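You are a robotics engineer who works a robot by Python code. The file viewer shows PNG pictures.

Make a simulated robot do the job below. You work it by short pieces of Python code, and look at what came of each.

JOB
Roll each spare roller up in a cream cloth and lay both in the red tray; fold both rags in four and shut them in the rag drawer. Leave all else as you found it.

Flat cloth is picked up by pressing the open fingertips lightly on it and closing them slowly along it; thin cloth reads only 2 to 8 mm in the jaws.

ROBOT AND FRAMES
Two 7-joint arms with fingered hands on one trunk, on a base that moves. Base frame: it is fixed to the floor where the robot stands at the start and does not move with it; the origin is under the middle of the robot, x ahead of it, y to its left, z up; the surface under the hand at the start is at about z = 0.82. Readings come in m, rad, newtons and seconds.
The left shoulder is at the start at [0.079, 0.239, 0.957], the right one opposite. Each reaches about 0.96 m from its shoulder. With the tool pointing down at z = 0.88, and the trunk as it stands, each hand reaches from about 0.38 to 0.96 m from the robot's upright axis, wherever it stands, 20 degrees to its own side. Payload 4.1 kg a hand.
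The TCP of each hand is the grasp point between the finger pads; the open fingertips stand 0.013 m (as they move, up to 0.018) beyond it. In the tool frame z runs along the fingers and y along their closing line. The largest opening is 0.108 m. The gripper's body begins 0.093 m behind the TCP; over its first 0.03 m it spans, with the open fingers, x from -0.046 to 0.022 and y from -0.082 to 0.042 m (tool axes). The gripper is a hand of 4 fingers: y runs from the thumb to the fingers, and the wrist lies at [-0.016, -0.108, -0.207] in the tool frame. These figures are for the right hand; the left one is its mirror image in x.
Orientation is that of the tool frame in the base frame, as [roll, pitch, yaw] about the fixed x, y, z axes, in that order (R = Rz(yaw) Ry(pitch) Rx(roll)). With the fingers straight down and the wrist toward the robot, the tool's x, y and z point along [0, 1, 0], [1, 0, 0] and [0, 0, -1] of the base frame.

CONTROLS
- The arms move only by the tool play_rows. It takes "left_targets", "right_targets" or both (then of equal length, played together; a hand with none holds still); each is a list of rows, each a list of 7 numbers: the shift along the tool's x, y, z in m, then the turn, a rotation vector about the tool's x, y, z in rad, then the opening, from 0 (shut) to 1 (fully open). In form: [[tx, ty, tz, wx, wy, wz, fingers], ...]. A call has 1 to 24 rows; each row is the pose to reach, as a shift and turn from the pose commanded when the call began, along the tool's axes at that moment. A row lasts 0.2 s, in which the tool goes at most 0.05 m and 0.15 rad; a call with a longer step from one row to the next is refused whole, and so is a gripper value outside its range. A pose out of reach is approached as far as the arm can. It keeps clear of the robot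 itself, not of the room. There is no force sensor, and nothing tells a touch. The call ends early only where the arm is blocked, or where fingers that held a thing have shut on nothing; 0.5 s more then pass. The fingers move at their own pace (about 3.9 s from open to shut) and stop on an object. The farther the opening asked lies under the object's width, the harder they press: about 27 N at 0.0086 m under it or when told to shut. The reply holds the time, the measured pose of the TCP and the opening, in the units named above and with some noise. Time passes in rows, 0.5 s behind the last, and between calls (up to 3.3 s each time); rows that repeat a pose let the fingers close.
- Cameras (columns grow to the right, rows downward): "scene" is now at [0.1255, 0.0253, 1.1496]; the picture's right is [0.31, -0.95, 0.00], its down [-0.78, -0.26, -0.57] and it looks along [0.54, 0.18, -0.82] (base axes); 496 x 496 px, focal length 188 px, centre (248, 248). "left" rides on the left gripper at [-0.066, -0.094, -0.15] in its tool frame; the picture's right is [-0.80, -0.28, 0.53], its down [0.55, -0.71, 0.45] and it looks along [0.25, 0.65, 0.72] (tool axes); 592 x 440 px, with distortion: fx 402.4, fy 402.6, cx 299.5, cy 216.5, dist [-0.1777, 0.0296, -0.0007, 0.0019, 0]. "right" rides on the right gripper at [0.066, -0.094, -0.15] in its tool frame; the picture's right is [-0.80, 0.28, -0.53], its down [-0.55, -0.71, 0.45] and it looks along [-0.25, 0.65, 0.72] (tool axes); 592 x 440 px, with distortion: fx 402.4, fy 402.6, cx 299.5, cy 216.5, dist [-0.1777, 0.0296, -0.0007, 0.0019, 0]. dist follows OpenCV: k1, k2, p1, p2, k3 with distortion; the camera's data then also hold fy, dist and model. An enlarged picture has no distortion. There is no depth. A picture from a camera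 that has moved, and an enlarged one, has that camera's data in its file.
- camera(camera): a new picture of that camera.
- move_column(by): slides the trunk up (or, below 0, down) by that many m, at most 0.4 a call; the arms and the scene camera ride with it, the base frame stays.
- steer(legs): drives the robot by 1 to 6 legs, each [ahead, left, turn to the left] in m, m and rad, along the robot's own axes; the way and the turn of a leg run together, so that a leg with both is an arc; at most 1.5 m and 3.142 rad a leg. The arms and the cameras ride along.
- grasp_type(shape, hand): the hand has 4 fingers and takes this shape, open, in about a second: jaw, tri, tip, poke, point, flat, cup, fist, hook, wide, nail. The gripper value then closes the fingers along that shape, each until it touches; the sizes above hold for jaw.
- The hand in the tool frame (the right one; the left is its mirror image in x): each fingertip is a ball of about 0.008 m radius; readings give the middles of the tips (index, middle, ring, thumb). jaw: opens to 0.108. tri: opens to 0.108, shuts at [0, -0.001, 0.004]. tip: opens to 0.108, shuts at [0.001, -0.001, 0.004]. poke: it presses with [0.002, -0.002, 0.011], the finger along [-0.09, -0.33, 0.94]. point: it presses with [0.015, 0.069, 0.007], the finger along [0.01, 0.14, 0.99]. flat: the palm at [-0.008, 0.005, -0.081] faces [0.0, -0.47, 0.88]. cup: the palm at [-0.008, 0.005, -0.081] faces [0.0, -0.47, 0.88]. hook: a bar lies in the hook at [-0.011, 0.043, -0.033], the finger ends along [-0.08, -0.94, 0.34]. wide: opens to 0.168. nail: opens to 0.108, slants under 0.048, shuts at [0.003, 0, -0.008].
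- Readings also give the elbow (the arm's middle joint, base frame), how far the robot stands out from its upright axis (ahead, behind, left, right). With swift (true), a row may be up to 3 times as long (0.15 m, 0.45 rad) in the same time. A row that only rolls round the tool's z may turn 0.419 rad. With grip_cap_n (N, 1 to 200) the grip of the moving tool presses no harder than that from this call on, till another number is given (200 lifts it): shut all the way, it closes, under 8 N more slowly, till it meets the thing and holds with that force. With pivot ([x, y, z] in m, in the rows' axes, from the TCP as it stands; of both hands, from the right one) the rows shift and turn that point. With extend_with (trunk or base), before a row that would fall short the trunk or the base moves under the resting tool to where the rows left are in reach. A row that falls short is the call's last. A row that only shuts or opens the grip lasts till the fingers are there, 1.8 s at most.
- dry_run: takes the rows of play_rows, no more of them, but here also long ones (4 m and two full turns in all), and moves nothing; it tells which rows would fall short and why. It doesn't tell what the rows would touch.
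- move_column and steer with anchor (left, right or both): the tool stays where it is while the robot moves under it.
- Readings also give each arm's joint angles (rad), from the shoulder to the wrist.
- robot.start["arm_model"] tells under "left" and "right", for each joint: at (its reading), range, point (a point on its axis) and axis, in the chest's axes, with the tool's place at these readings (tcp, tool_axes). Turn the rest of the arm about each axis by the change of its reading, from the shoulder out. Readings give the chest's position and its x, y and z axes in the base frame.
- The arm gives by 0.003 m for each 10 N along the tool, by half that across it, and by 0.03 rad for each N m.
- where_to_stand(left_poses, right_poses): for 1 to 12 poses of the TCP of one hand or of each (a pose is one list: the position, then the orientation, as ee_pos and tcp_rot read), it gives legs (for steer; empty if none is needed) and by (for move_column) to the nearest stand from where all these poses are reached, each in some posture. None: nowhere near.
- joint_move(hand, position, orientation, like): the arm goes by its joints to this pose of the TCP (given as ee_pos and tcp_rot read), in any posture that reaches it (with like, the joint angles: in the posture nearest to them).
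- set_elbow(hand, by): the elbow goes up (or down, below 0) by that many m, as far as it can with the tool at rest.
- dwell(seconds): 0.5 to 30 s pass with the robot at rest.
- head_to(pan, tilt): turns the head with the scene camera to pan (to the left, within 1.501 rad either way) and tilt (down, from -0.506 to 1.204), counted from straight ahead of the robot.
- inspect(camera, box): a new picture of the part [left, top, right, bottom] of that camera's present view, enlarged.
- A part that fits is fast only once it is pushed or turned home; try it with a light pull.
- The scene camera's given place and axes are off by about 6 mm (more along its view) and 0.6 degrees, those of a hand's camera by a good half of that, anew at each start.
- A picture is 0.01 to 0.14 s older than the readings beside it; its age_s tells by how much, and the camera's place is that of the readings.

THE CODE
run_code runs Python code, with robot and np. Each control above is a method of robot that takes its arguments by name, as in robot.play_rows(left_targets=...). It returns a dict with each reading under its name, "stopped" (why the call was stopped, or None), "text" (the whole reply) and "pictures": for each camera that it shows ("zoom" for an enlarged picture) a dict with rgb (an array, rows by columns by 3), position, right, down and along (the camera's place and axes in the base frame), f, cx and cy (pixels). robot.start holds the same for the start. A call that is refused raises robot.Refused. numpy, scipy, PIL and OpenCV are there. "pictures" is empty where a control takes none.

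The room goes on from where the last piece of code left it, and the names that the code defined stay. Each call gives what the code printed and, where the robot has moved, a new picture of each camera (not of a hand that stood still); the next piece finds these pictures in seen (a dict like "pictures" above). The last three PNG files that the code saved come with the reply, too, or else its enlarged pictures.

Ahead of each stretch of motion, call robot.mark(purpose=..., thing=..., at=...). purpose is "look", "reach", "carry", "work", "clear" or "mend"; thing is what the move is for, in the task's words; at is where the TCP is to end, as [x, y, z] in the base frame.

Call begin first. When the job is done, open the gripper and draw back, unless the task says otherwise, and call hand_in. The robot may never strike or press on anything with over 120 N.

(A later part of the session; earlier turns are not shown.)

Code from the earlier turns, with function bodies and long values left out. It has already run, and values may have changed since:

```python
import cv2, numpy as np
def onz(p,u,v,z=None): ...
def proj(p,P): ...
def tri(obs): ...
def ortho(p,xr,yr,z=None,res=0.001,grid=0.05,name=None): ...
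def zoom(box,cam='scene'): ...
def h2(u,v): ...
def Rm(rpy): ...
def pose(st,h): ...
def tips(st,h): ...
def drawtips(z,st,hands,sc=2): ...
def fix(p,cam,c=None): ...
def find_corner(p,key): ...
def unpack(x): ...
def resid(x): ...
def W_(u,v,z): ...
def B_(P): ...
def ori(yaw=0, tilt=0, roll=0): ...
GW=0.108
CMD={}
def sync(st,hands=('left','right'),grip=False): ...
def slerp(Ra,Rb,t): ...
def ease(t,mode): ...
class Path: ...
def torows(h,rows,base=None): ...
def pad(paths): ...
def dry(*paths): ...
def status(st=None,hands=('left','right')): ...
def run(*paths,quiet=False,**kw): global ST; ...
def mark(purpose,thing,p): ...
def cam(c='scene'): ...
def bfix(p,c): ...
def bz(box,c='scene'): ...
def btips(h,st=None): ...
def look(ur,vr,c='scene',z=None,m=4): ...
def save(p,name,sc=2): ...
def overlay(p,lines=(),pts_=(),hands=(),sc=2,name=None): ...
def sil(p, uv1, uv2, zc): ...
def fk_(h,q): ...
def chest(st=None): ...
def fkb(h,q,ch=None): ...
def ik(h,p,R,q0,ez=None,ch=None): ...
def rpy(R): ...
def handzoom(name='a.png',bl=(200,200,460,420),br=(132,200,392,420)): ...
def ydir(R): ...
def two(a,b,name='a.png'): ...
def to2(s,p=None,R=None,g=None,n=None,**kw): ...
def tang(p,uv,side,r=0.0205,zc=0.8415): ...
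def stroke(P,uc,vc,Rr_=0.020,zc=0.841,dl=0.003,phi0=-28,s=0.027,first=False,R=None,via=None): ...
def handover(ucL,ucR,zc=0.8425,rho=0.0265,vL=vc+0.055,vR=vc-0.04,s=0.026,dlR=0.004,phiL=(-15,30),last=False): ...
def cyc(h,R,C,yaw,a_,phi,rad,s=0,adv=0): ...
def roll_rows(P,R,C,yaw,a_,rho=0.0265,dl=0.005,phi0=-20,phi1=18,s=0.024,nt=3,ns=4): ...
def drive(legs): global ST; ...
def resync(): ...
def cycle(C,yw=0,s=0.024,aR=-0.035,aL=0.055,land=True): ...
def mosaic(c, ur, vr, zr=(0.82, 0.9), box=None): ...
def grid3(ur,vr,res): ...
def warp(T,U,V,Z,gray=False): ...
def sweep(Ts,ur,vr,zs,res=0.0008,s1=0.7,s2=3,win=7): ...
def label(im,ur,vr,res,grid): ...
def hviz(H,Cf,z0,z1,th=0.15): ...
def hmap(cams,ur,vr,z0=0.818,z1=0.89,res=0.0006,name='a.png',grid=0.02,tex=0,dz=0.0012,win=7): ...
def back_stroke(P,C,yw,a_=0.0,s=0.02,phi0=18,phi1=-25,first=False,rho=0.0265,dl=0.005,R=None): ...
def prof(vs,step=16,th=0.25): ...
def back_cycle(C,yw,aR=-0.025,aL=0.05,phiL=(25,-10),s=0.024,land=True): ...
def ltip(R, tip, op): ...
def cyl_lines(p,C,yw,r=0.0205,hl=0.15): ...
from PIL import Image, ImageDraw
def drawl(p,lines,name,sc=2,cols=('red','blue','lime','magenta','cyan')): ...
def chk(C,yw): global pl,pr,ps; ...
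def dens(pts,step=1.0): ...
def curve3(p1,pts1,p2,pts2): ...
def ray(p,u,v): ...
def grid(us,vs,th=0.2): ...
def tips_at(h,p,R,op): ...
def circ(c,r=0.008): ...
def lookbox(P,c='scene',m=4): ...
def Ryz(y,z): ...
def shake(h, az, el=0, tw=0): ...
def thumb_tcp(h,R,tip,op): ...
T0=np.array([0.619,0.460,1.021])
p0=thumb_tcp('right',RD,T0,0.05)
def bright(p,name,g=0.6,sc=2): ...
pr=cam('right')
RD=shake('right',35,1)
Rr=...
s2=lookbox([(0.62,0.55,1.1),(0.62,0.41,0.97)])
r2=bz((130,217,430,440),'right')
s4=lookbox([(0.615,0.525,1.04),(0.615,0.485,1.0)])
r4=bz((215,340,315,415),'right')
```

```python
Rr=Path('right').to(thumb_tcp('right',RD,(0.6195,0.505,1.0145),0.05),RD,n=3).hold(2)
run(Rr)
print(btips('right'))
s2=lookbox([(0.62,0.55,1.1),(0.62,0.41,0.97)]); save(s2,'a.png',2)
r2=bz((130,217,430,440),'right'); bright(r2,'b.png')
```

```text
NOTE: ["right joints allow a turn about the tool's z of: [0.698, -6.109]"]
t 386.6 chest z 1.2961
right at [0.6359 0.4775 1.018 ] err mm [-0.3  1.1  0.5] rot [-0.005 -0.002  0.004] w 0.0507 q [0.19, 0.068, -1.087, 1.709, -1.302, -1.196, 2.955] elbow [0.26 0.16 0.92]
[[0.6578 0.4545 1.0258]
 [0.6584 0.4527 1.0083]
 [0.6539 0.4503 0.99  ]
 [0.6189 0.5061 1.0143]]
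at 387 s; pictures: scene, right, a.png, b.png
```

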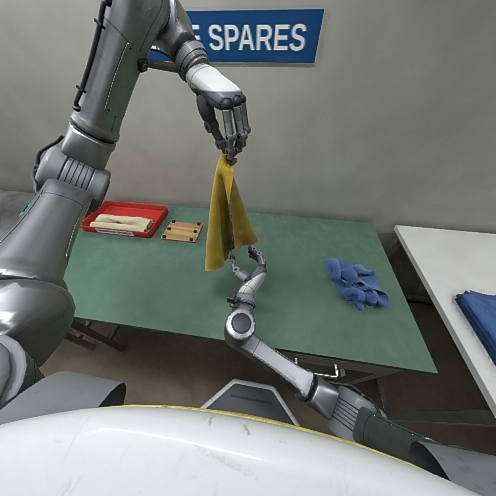

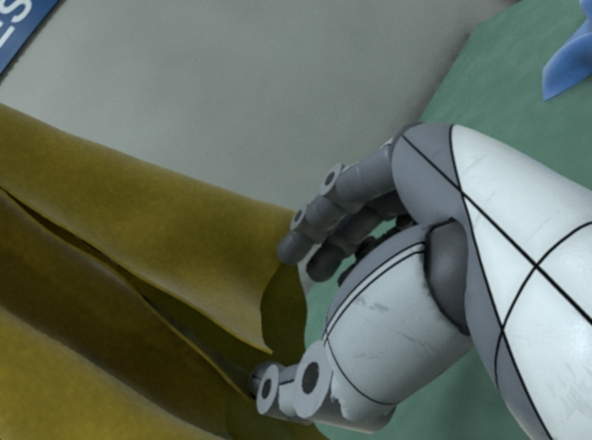

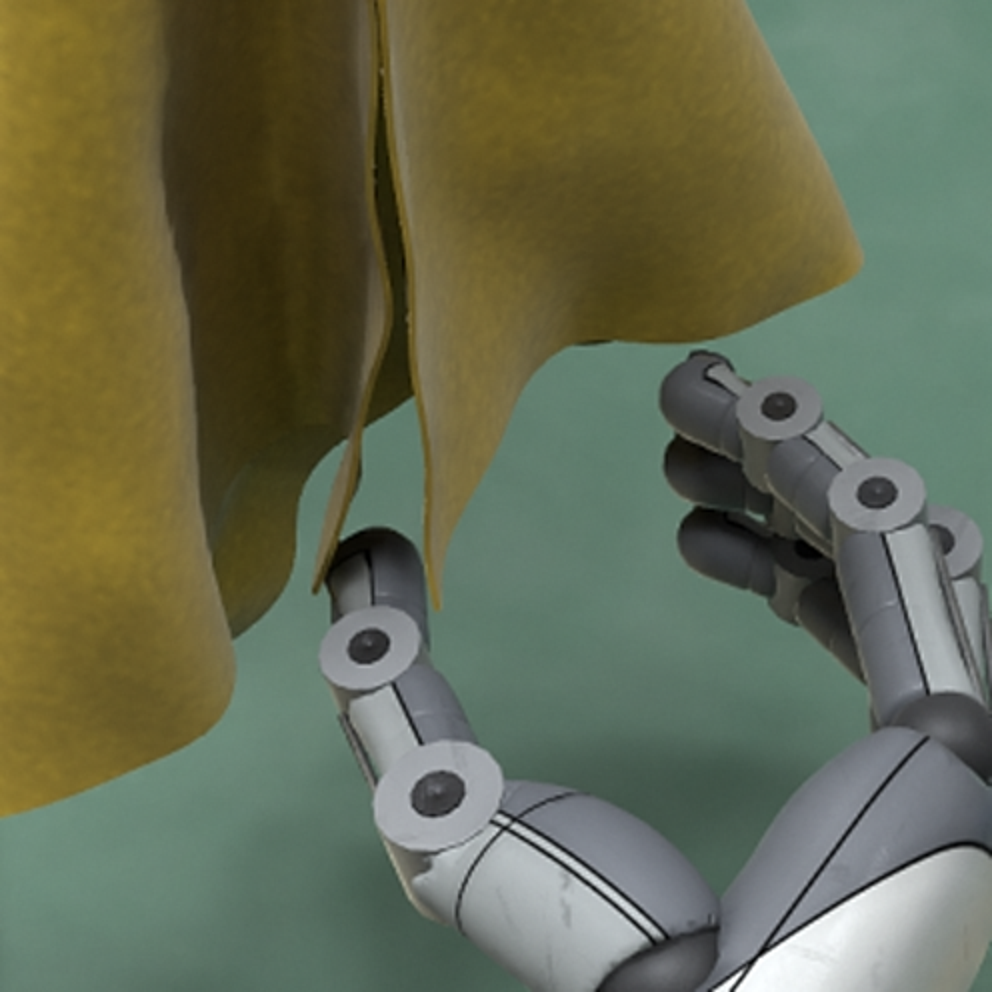

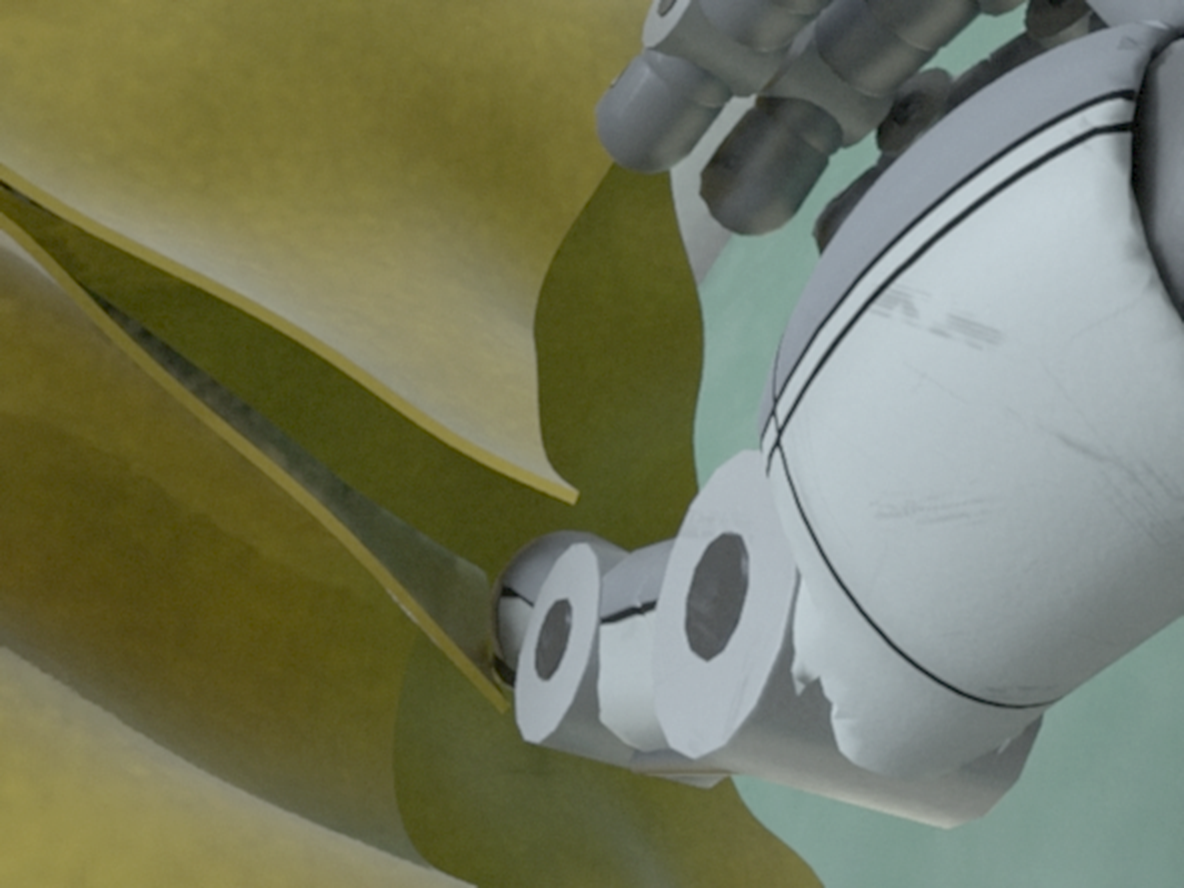

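```python
print('D',tri([(s2,*h2(439,609)),(r2,*h2(577,496))]))
RD2=shake('right',35,8)
Rr=Path('right').to(thumb_tcp('right',RD2,(0.620,0.510,1.045),0.05),RD2,via=[thumb_tcp('right',RD,(0.620,0.511,1.025),0.05)],n=5)
run(Rr)
print(btips('right'))
s2=lookbox([(0.62,0.55,1.11),(0.62,0.41,0.98)]); save(s2,'a.png',2)
r2=bz((130,217,430,440),'right'); bright(r2,'b.png')
```

```text
D (array([0.6042, 0.4919, 1.0273]), [8.131373715455814e-05, 8.131373715453906e-05])
NOTE: ["right joints allow a turn about the tool's z of: [0.175, -3.142]"]
t 388.4 chest z 1.2961
right at [0.6368 0.4824 1.0488] err mm [-0.2  0.8  0.5] rot [-0.006 -0.001 -0.   ] w 0.0507 q [0.19, -0.007, -1.059, 1.822, -1.171, -1.257, 2.658] elbow [0.26 0.18 0.92]
[[0.6593 0.4599 1.056 ]
 [0.6582 0.4568 1.0387]
 [0.6519 0.4532 1.0211]
 [0.6195 0.5108 1.0448]]
at 388 s; pictures: scene, right, a.png, b.png
```

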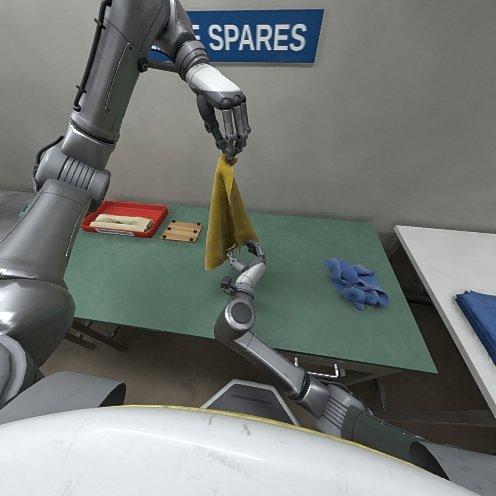

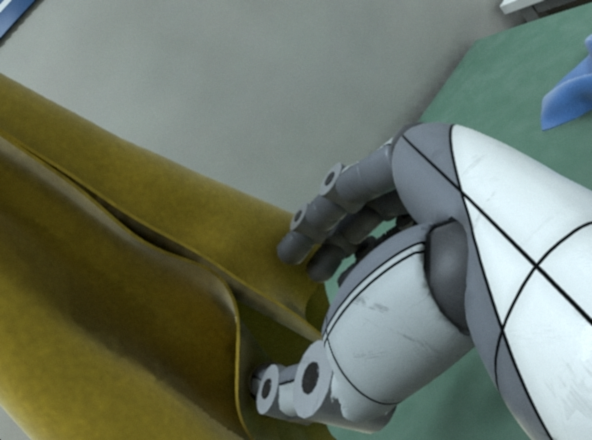

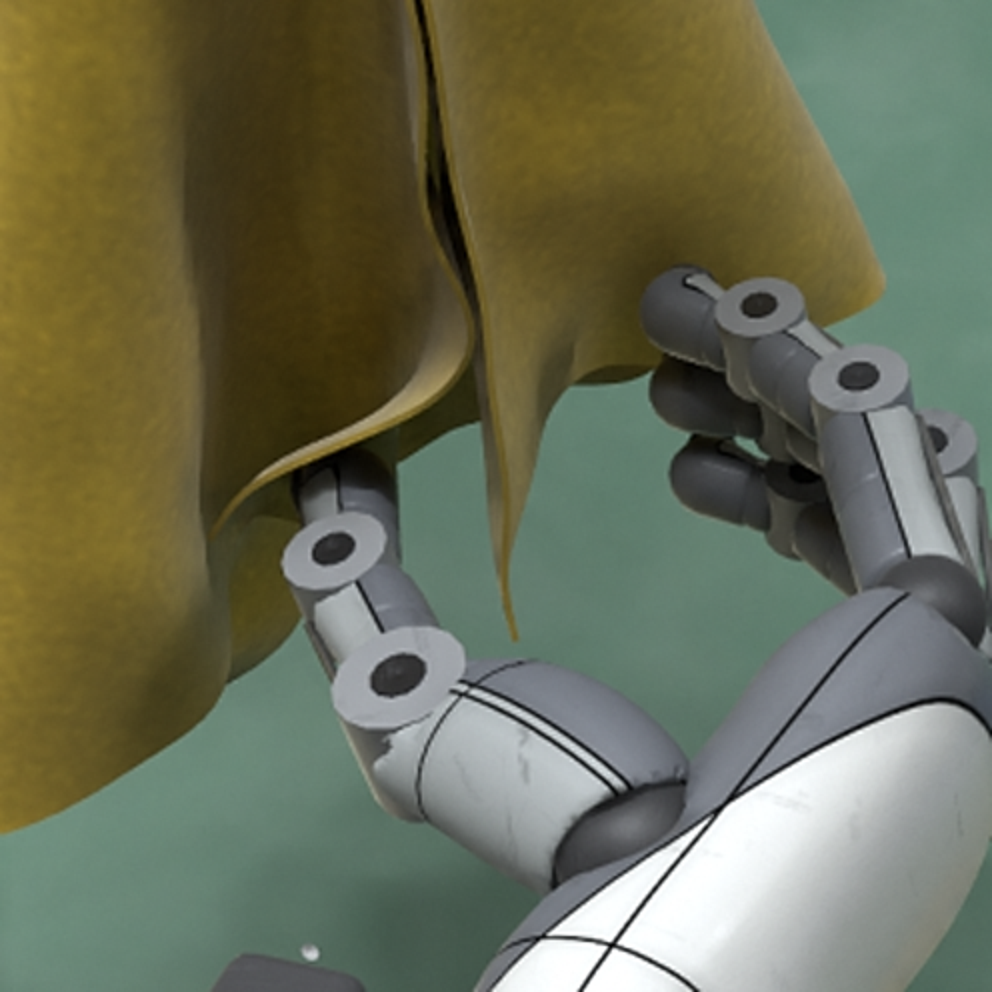

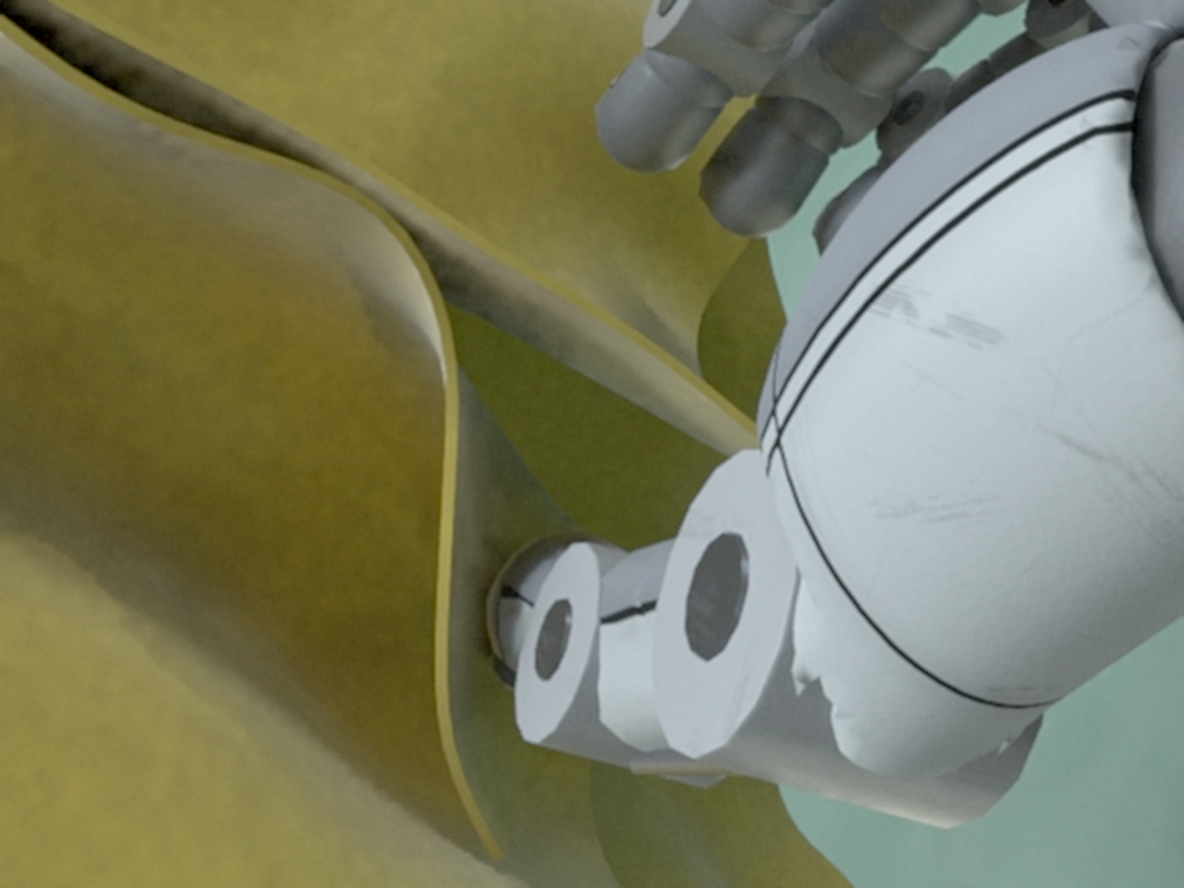

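```python
Dp=onz(s2,*h2(517,640),1.028); print(Dp)
e=curve3(r2,[(755,432),(700,385),(600,312),(500,255)],s2,[(517,640),(508,590),(508,520),(500,450),(487,390),(480,330),(470,260),(452,170),(435,70)])
RD3=shake('right',28,10)
pp=Dp+np.array([0.019,0.002,0.017])
pg=pp-RD3@np.array([0.0,0,0.003])
Rr=Path('right').to(pg,RD3,0.0,n=10,e='lin').hold(4)
run(Rr,grip_cap_n=16)
print(btips('right'))
s2=lookbox([(0.62,0.55,1.11),(0.62,0.41,0.98)]); save(s2,'a.png',2)
r2=bz((130,217,430,440),'right'); bright(r2,'b.png')
```

```text
[0.6066 0.4805 1.028 ]
(755, 432) [0.6127 0.4825 1.0433] 0.0
(700, 385) [0.6104 0.4818 1.0539] 0.0
(600, 312) [0.6076 0.4816 1.0699] 0.0
(500, 255) [0.6089 0.4829 1.082 ] 0.0
NOTE: ["right joints allow a turn about the tool's z of: [0.175, -4.538]"]
t 391.8 chest z 1.2954
right at [0.623  0.4822 1.046 ] err mm [-0.1  1.1  0.5] rot [-0.002 -0.003  0.003] w 0.0 q [0.262, -0.024, -1.154, 1.789, -1.171, -1.499, 2.697] elbow [0.28 0.19 0.93]
[[0.6303 0.4824 1.0547]
 [0.6245 0.4824 1.0342]
 [0.6191 0.48   1.0198]
 [0.6231 0.4903 1.0461]]
at 392 s; pictures: scene, right, a.png, b.png
```

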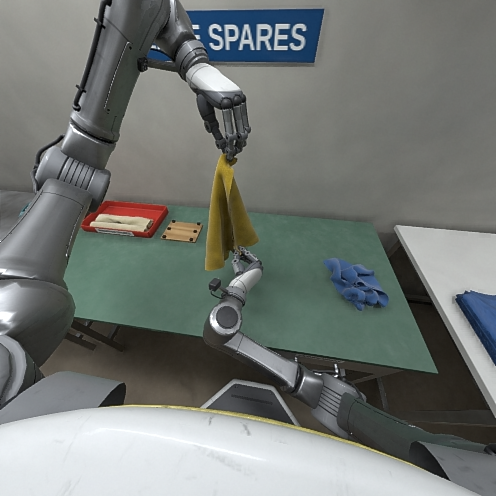

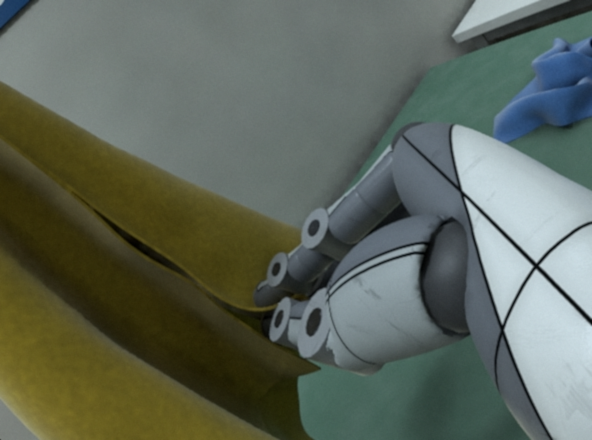

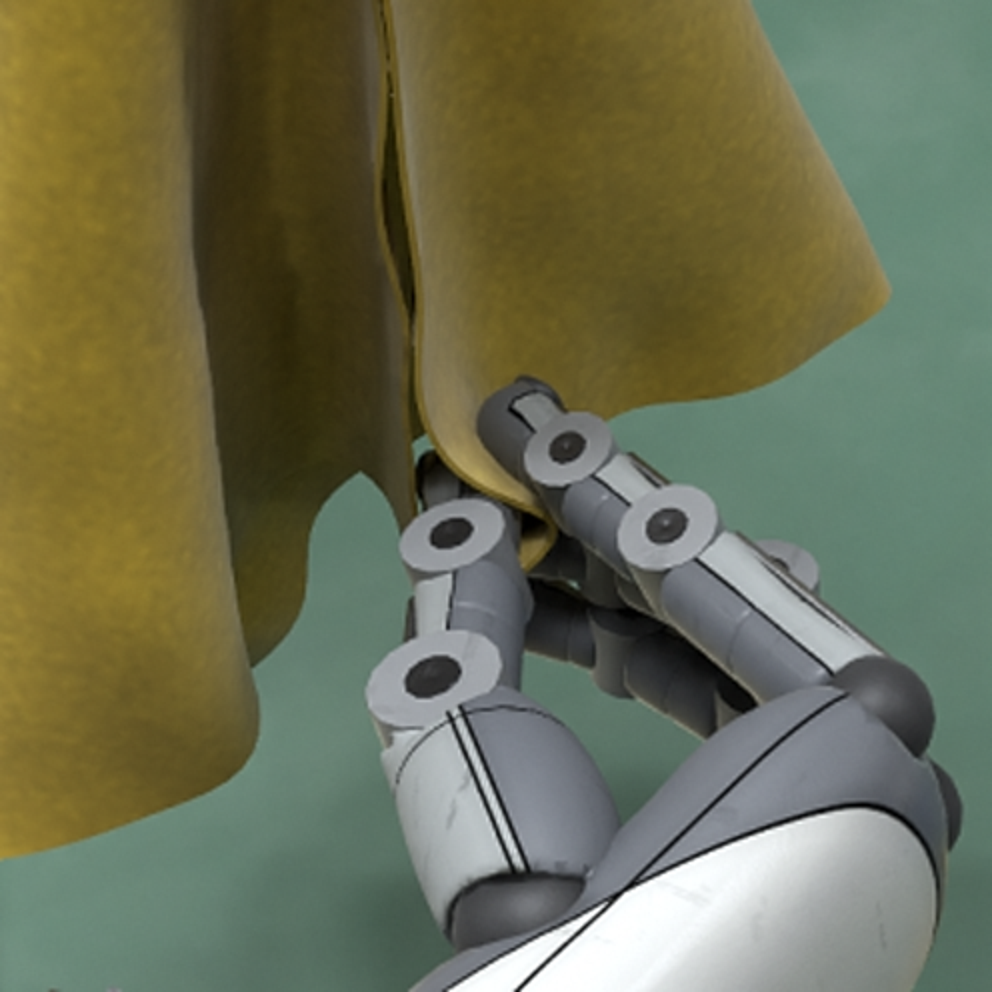

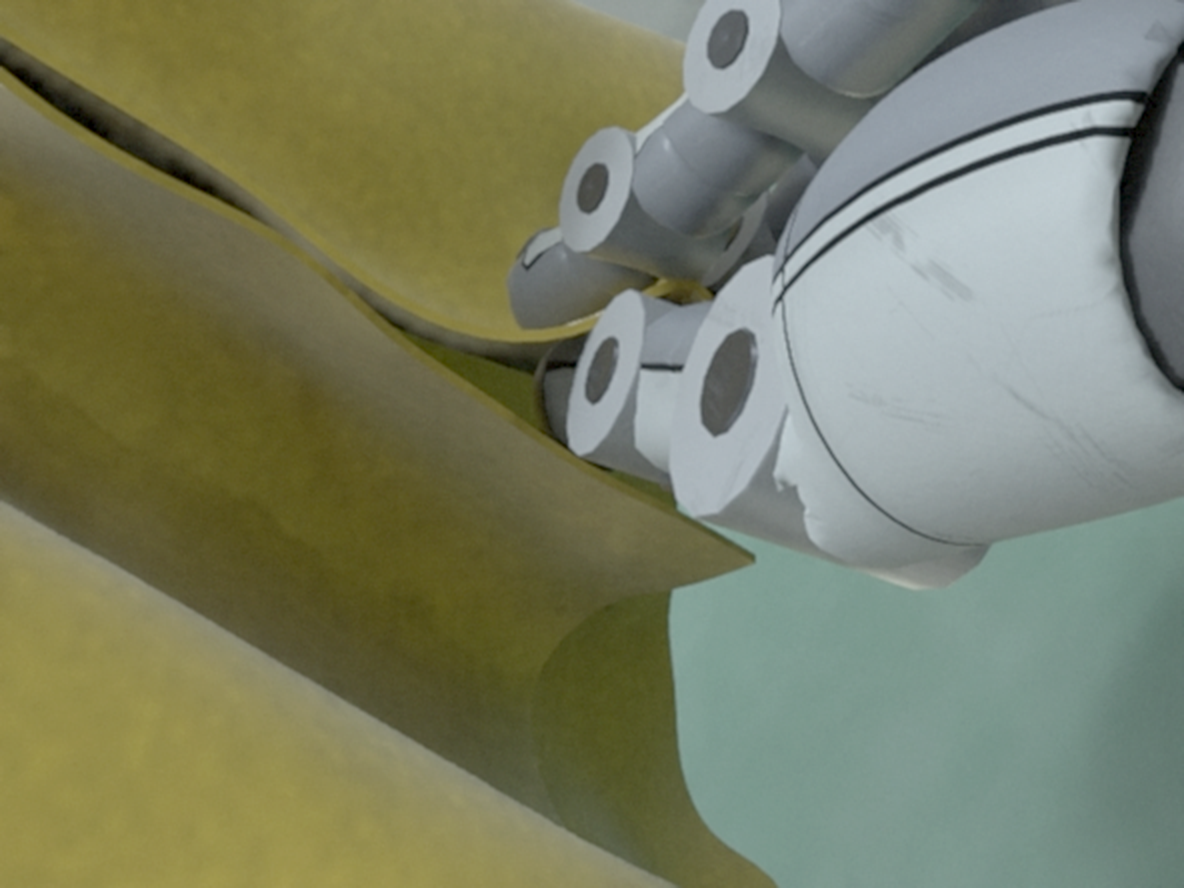

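```python
from scipy.spatial.transform import Rotation as Ro, Slerp
def slerp(R0,R1,t): return Slerp([0,1],Ro.from_matrix([R0,R1]))(t).as_matrix()
def sm(t): return 0.5-0.5*np.cos(np.pi*t)
pl0,Rl0=np.array(CMD['left'][0]),CMD['left'][1]; pr0,Rr0=np.array(CMD['right'][0]),CMD['right'][1]
pl1=np.array([0.65,0.56,1.17]); Rl1=ori(-95,10); Rr1=ori(15,30)
rel0=pr0-pl0; th0=np.arctan2(rel0[2],-rel0[1]); rad0=np.hypot(rel0[1],rel0[2])
L=Path('left');Rr=Path('right'); N=20
for i in range(1,N+1):
    t=0.5*sm(i/N)+0.5*i/N
    pl_=pl0+(pl1-pl0)*t; th=th0+(np.radians(33)-th0)*t; rad=rad0+(0.245-rad0)*min(1,t*2.5)
    pr_=pl_+np.array([rel0[0]*(1-t),-rad*np.cos(th),rad*np.sin(th)])
    L.add(pl_,slerp(Rl0,Rl1,t)); Rr.add(pr_,slerp(Rr0,Rr1,t))
print(len(L.rows),len(Rr.rows),Rr.rows[-1][0],Rr.rows[-1][2:],L.rows[-1][2:])
r=dry(L,Rr)
```

```text
20 20 [0.65   0.3545 1.3034] (0.0,) (0.0,)
20 rows; right hand would fall short: row 12, 13, 14, 15, 16, 17, 18, 19, 20 (row 12: joint 4 at its end (1 is at the shoulder); short by 0.019 m and 0.087 rad; another posture of the arm reaches the last pose; with extend_with the robot looks for a place from which the rows are in reach)
left fingertips at the last pose, as now bent (base frame): [[0.671, 0.51, 1.167], [0.692, 0.515, 1.169], [0.709, 0.513, 1.171], [0.681, 0.522, 1.169]]
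right fingertips at the last pose, as now bent (base frame): [[0.673, 0.326, 1.301], [0.674, 0.305, 1.3], [0.675, 0.289, 1.304], [0.666, 0.315, 1.297]]
at 392 s; pictures: scene
```

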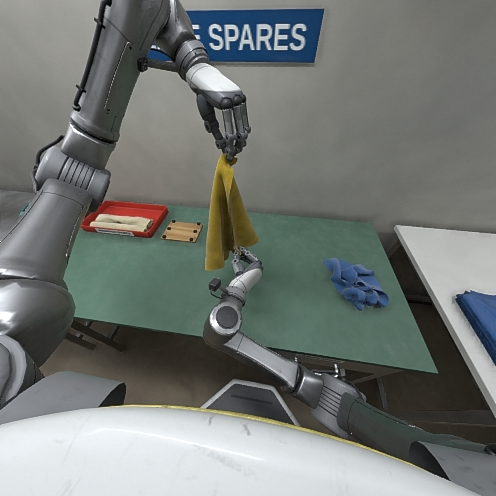

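```python
def plan(pl1,Rl1,Rr1,N=20):
    L=Path('left');Rr=Path('right')
    for i in range(1,N+1):
        t=0.5*sm(i/N)+0.5*i/N
        pl_=pl0+(pl1-pl0)*t; pl_[0]=pl0[0]+(pl1[0]-pl0[0])*min(1,t*1.3); th=th0+(np.radians(33)-th0)*t; rad=rad0+(0.245-rad0)*min(1,t*2.5)
        pr_=pl_+np.array([rel0[0]*(1-t),-rad*np.cos(th),rad*np.sin(th)])
        L.add(pl_,slerp(Rl0,Rl1,t)); Rr.add(pr_,slerp(Rr0,Rr1,t))
    return L,Rr
L,Rr=plan(np.array([0.74,0.58,1.17]),ori(-85,15),ori(20,25))
r=dry(L,Rr)
```

```text
20 rows; every row is in reach
left fingertips at the last pose, as now bent (base frame): [[0.764, 0.523, 1.168], [0.784, 0.531, 1.169], [0.801, 0.533, 1.171], [0.772, 0.536, 1.169]]
right fingertips at the last pose, as now bent (base frame): [[0.763, 0.341, 1.301], [0.766, 0.32, 1.3], [0.769, 0.304, 1.304], [0.756, 0.329, 1.297]]
at 392 s; pictures: scene
```

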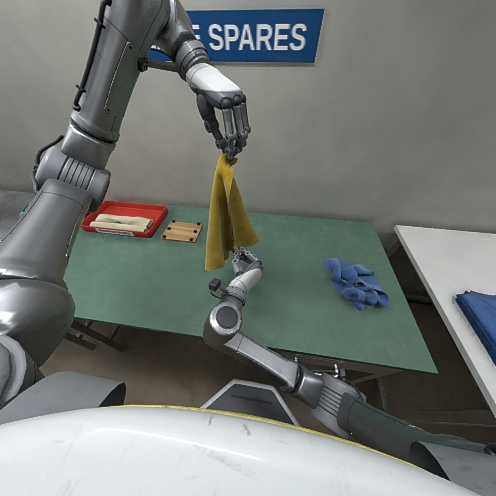

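```python
mark('work','yellow rag: open it out',Rr.rows[-1][0])
run(L,Rr)
s1=lookbox([(0.74,0.66,1.36),(0.74,0.30,0.85)]); save(s1,'a.png',2)
pl=cam('left');pr=cam('right')
two(pl,pr,'b.png')
```

```text
NOTE: ["left joints allow a turn about the tool's z of: [2.443, -3.316]", "right joints allow a turn about the tool's z of: [1.571, -4.189]"]
t 397.6 chest z 1.2971
left at [0.7402 0.5815 1.1699] err mm [ 0.2  1.5 -0.1] rot [-0.002 -0.    -0.002] w 0.0017 q [0.899, 0.958, -0.386, 1.772, 1.897, -1.374, -0.609] elbow [0.46 0.89 1.21]
right at [0.7396 0.3762 1.3041] err mm [-0.4  1.7  0.7] rot [-0.002 -0.003 -0.003] w 0.0 q [1.335, 0.766, -0.892, 2.224, 0.654, -1.527, 1.222] elbow [ 0.54 -0.01  1.3 ]
at 399 s; pictures: scene, right, left, a.png, b.png
```

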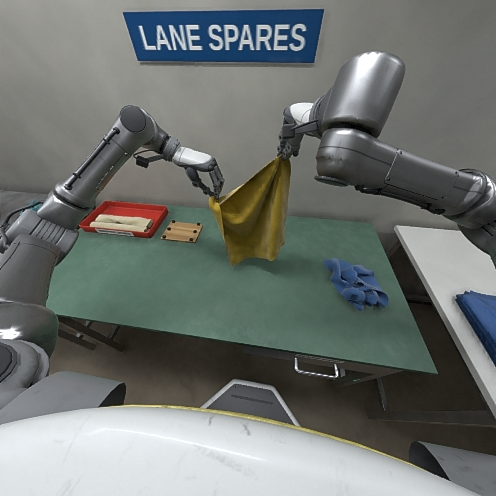

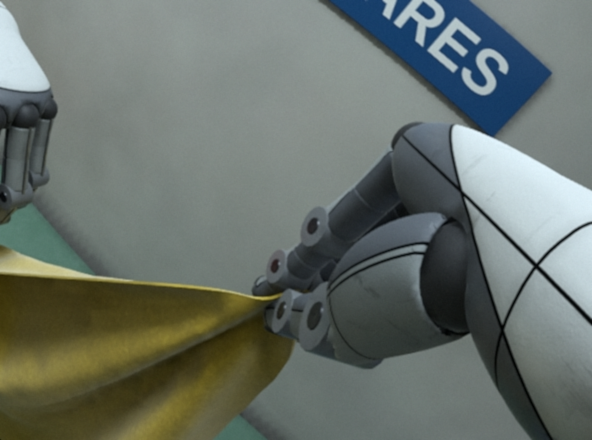

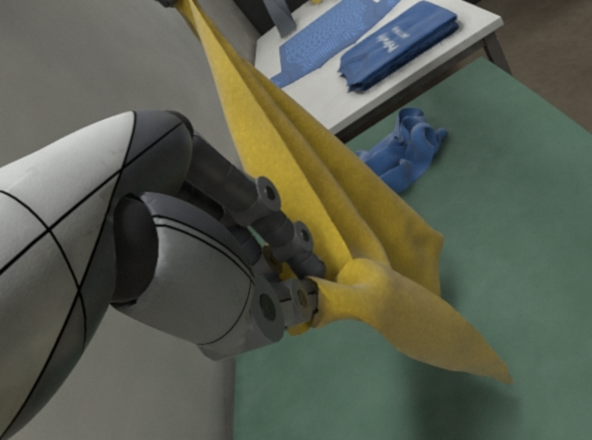

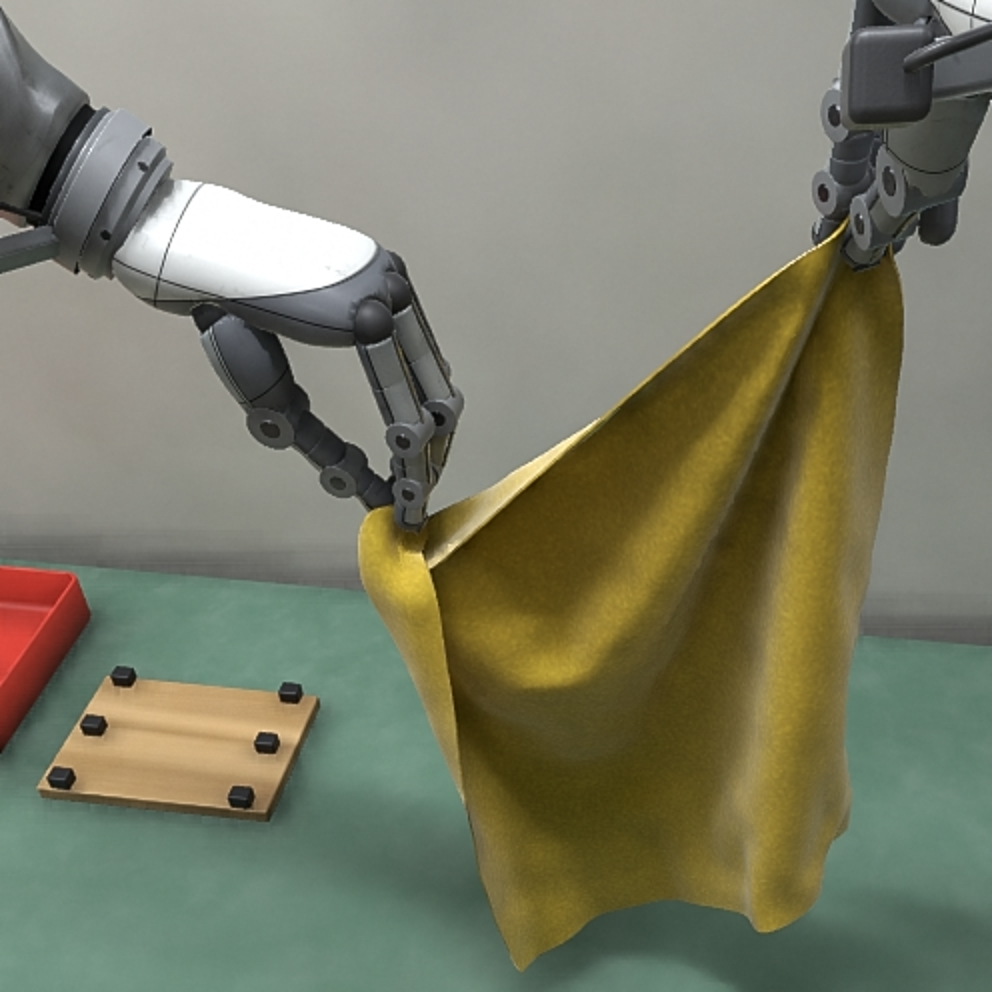

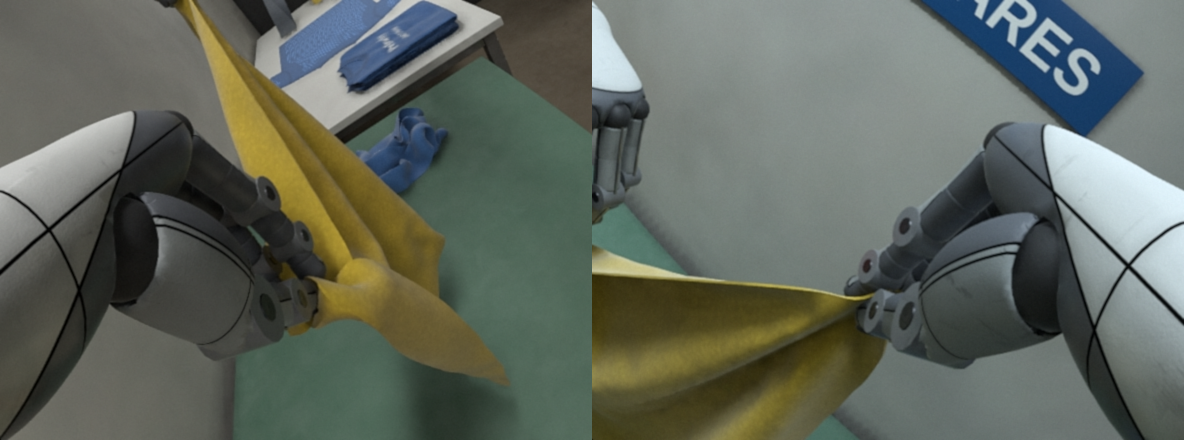

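```python
mark('reach','yellow rag: left corner, flat grip',(0.70,0.60,1.03))
L=Path('left').to((0.735,0.555,1.105),ori(-80,15),0.0,n=4,e='in').to((0.733,0.555,1.10),ori(-78,15),0.03/GW,n=5,e='lin').to((0.69,0.60,1.04),shake('left',-65,25),0.05/GW,via=[(0.715,0.60,1.10)],n=12)
r=dry(L)
run(L)
r=robot.dwell(seconds=1.5)
s1=lookbox([(0.74,0.62,1.33),(0.74,0.26,0.85)]); save(s1,'a.png',2)
pl=cam('left');pr=cam('right')
two(pl,pr,'b.png')
```

```text
26 rows; every row is in reach
left fingertips at the last pose, as now bent (base frame): [[0.739, 0.554, 1.047], [0.728, 0.561, 1.03], [0.724, 0.569, 1.016], [0.724, 0.555, 1.042]]
NOTE: ["left joints allow a turn about the tool's z of: [2.967, -2.793]"]
NOTE: ["left joints allow a turn about the tool's z of: [6.283, -1.745]"]
t 405.2 chest z 1.2956
left at [0.689  0.6006 1.0406] err mm [-1.   0.6  0.6] rot [-0.003 -0.001 -0.   ] w 0.0493 q [0.005, 0.447, -0.131, 2.299, 0.497, -0.935, 1.34] elbow [0.21 0.79 0.95]
at 408 s; pictures: scene, left, a.png, b.png
```

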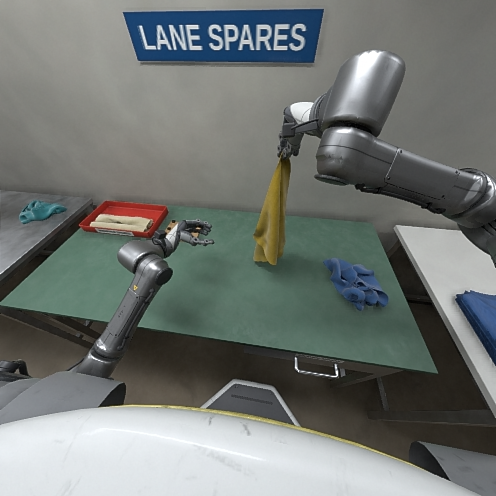

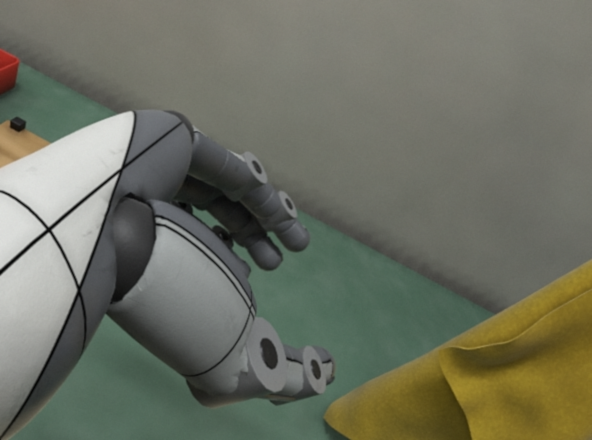

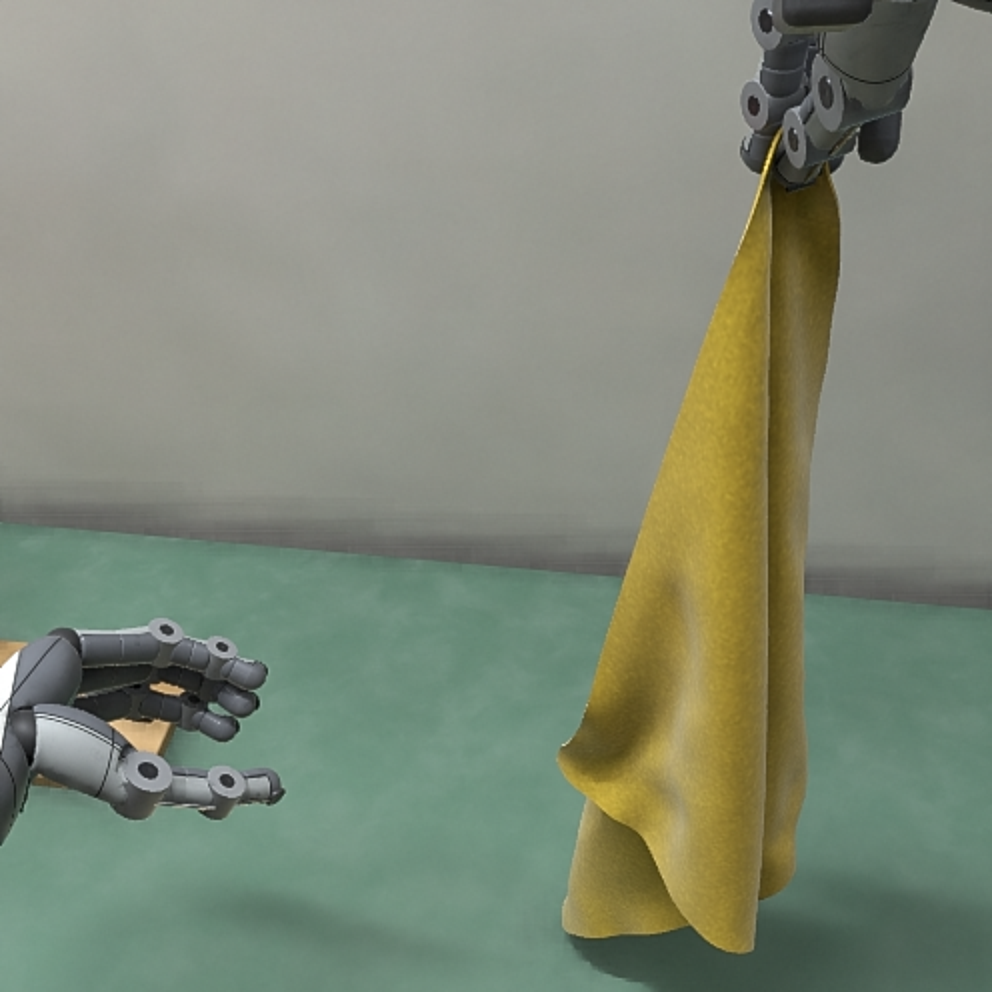

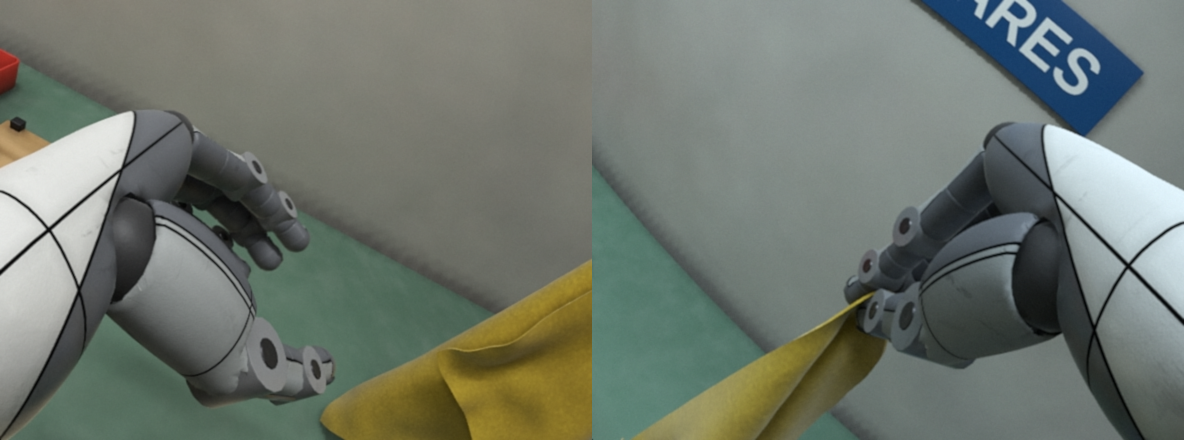

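```python
P,e=tri([(s1,*h2(563,748)),(pl,440,350)]); print(P,e)
s2=lookbox([P+[0,0.05,0.08],P+[0,-0.09,-0.06]]); bright(s2,'a.png',0.8)
l2=bz((392,291,592,440),'left'); bright(l2,'b.png')
```

```text
[0.7482 0.455  0.9951] [0.0015423074419172091, 0.0015423074419170985]
at 409 s; pictures: a.png, b.png
```

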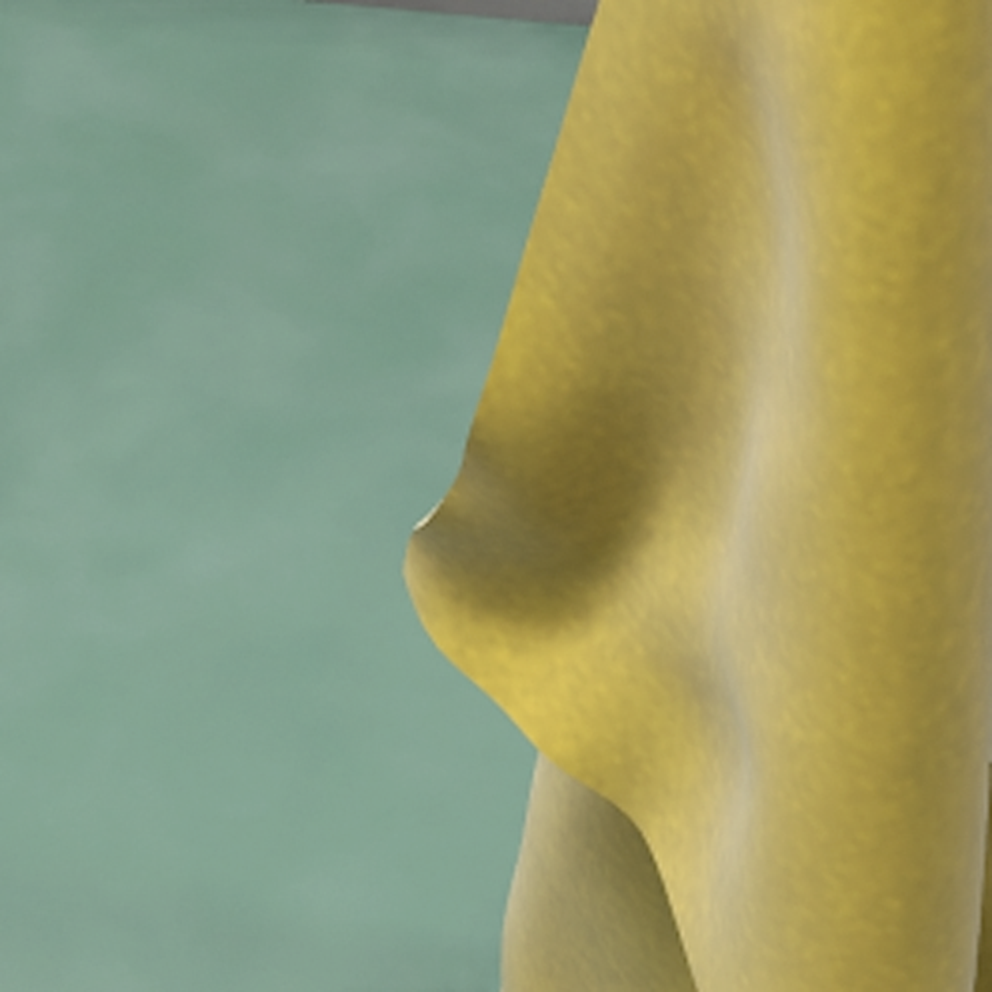

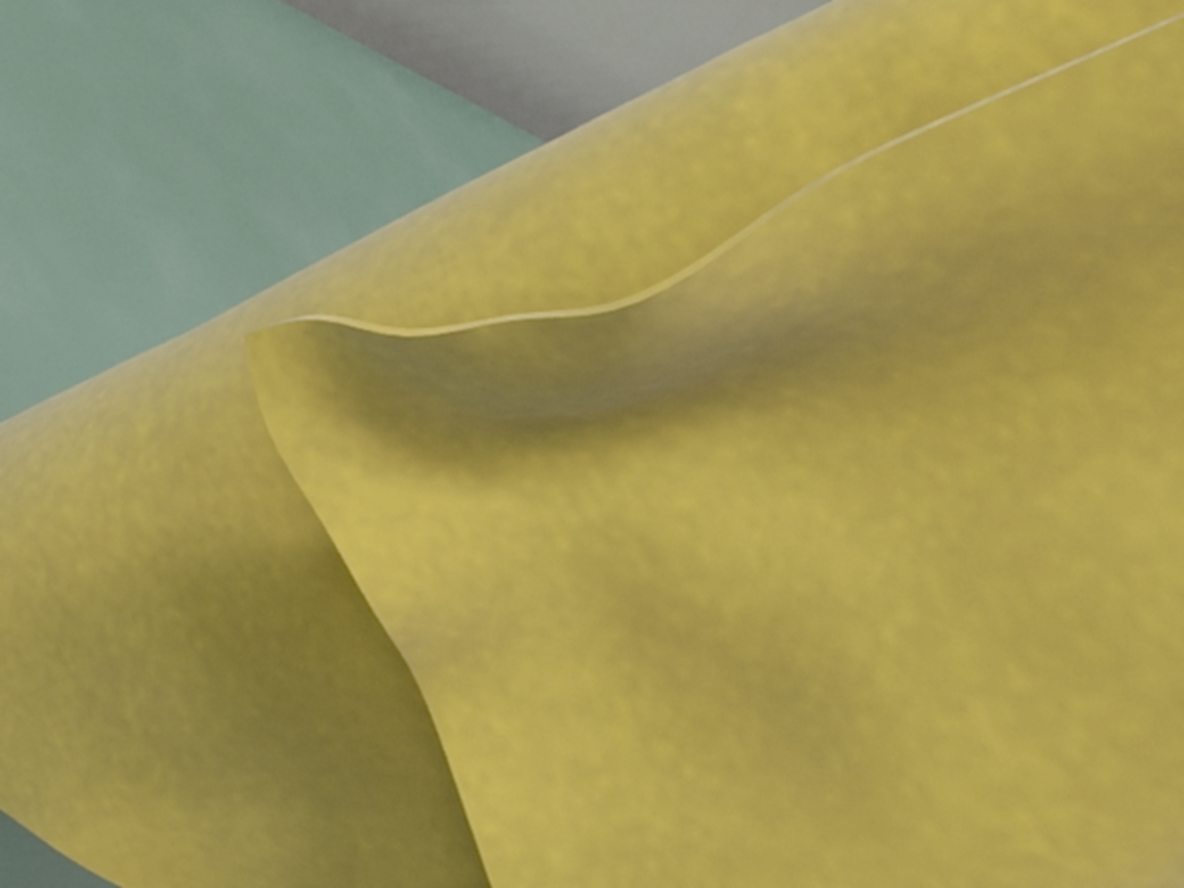

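```python
print('A',tri([(s2,*h2(405,570)),(l2,*h2(246,335))]))
print('side'); e1=curve3(l2,[(310,317),(410,334),(520,317),(620,302),(720,248),(830,172),(1000,92),(1180,17)],s2,[(405,570),(413,530),(440,505),(460,465),(480,400),(510,295),(545,185),(597,5)])
print('bottom'); e2=curve3(l2,[(246,335),(262,410),(300,485),(360,590),(420,685),(455,780),(490,885)],s2,[(405,570),(412,600),(440,650),(490,695),(540,752),(600,795),(640,830),(670,900),(697,990)])
print('far lobe tip',tri([(s1,*h2(563,925)),(pl,322,419)]))
```

```text
A (array([0.7443, 0.4533, 0.993 ]), [6.97163231988942e-05, 6.971632319892396e-05])
side
(310, 317) [0.7415 0.4519 1.0047] 0.0
(410, 334) [0.7325 0.4484 1.0181] 0.0
(520, 317) [0.7291 0.4436 1.0326] 0.0
(620, 302) [0.7247 0.4414 1.0459] 0.1
(720, 248) [0.7257 0.4388 1.0603] 0.0
(830, 172) [0.729  0.4356 1.0762] 0.0
(1000, 92) [0.7291 0.4316 1.0971] 0.1
(1180, 17) [0.7279 0.4282 1.1169] 0.0
bottom
(246, 335) [0.7443 0.4533 0.993 ] 0.1
(262, 410) [0.7357 0.4483 0.9885] 0.0
(300, 485) [0.7283 0.4398 0.9849] 0.0
(360, 590) [0.7178 0.4276 0.981 ] 0.0
(420, 685) [0.7106 0.4129 0.9754] 0.0
(455, 780) [0.7012 0.4048 0.9705] 0.0
(490, 885) [0.6895 0.3997 0.9675] 0.0
far lobe tip (array([0.7649, 0.4533, 0.823 ]), [0.002489633766397031, 0.0024896337663970485])
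at 409 s; pictures: none, as the robot has not moved
```

```python
RA2=shake('left',-120,12)
PA=np.array([0.7262,0.4375,1.003])
pg=PA-RA2[:,2]*0.003
p_in=pg-RA2[:,1]*0.004
L=Path('left').to(p_in-RA2[:,2]*0.055,RA2,0.036/GW,n=9,e='in').to(p_in,RA2,n=5,e='out')
r=dry(L)
mark('reach','yellow rag: left corner, flat grip',pg)
run(L)
print(btips('left'))
s2=lookbox([P+[0,0.06,0.08],P+[0,-0.09,-0.06]]); bright(s2,'a.png',0.8)
l2=bz((162,217,462,440),'left'); bright(l2,'b.png')
```

```text
15 rows; every row is in reach
left fingertips at the last pose, as now bent (base frame): [[0.773, 0.375, 1.012], [0.775, 0.378, 0.994], [0.78, 0.385, 0.977], [0.721, 0.414, 1.0]]
NOTE: ["left joints allow a turn about the tool's z of: [1.222, -2.443]"]
t 412.6 chest z 1.2956
left at [0.7241 0.4424 1.0039] err mm [-0.1  0.3  0.3] rot [0.001 0.001 0.001] w 0.0357 q [0.52, 0.511, -0.33, 1.555, 1.866, -1.068, 0.309] elbow [0.4  0.79 1.02]
[[0.7435 0.4234 1.0124]
 [0.7446 0.4284 0.9932]
 [0.75   0.4338 0.9772]
 [0.6988 0.4534 1.0012]]
at 413 s; pictures: scene, left, a.png, b.png
```

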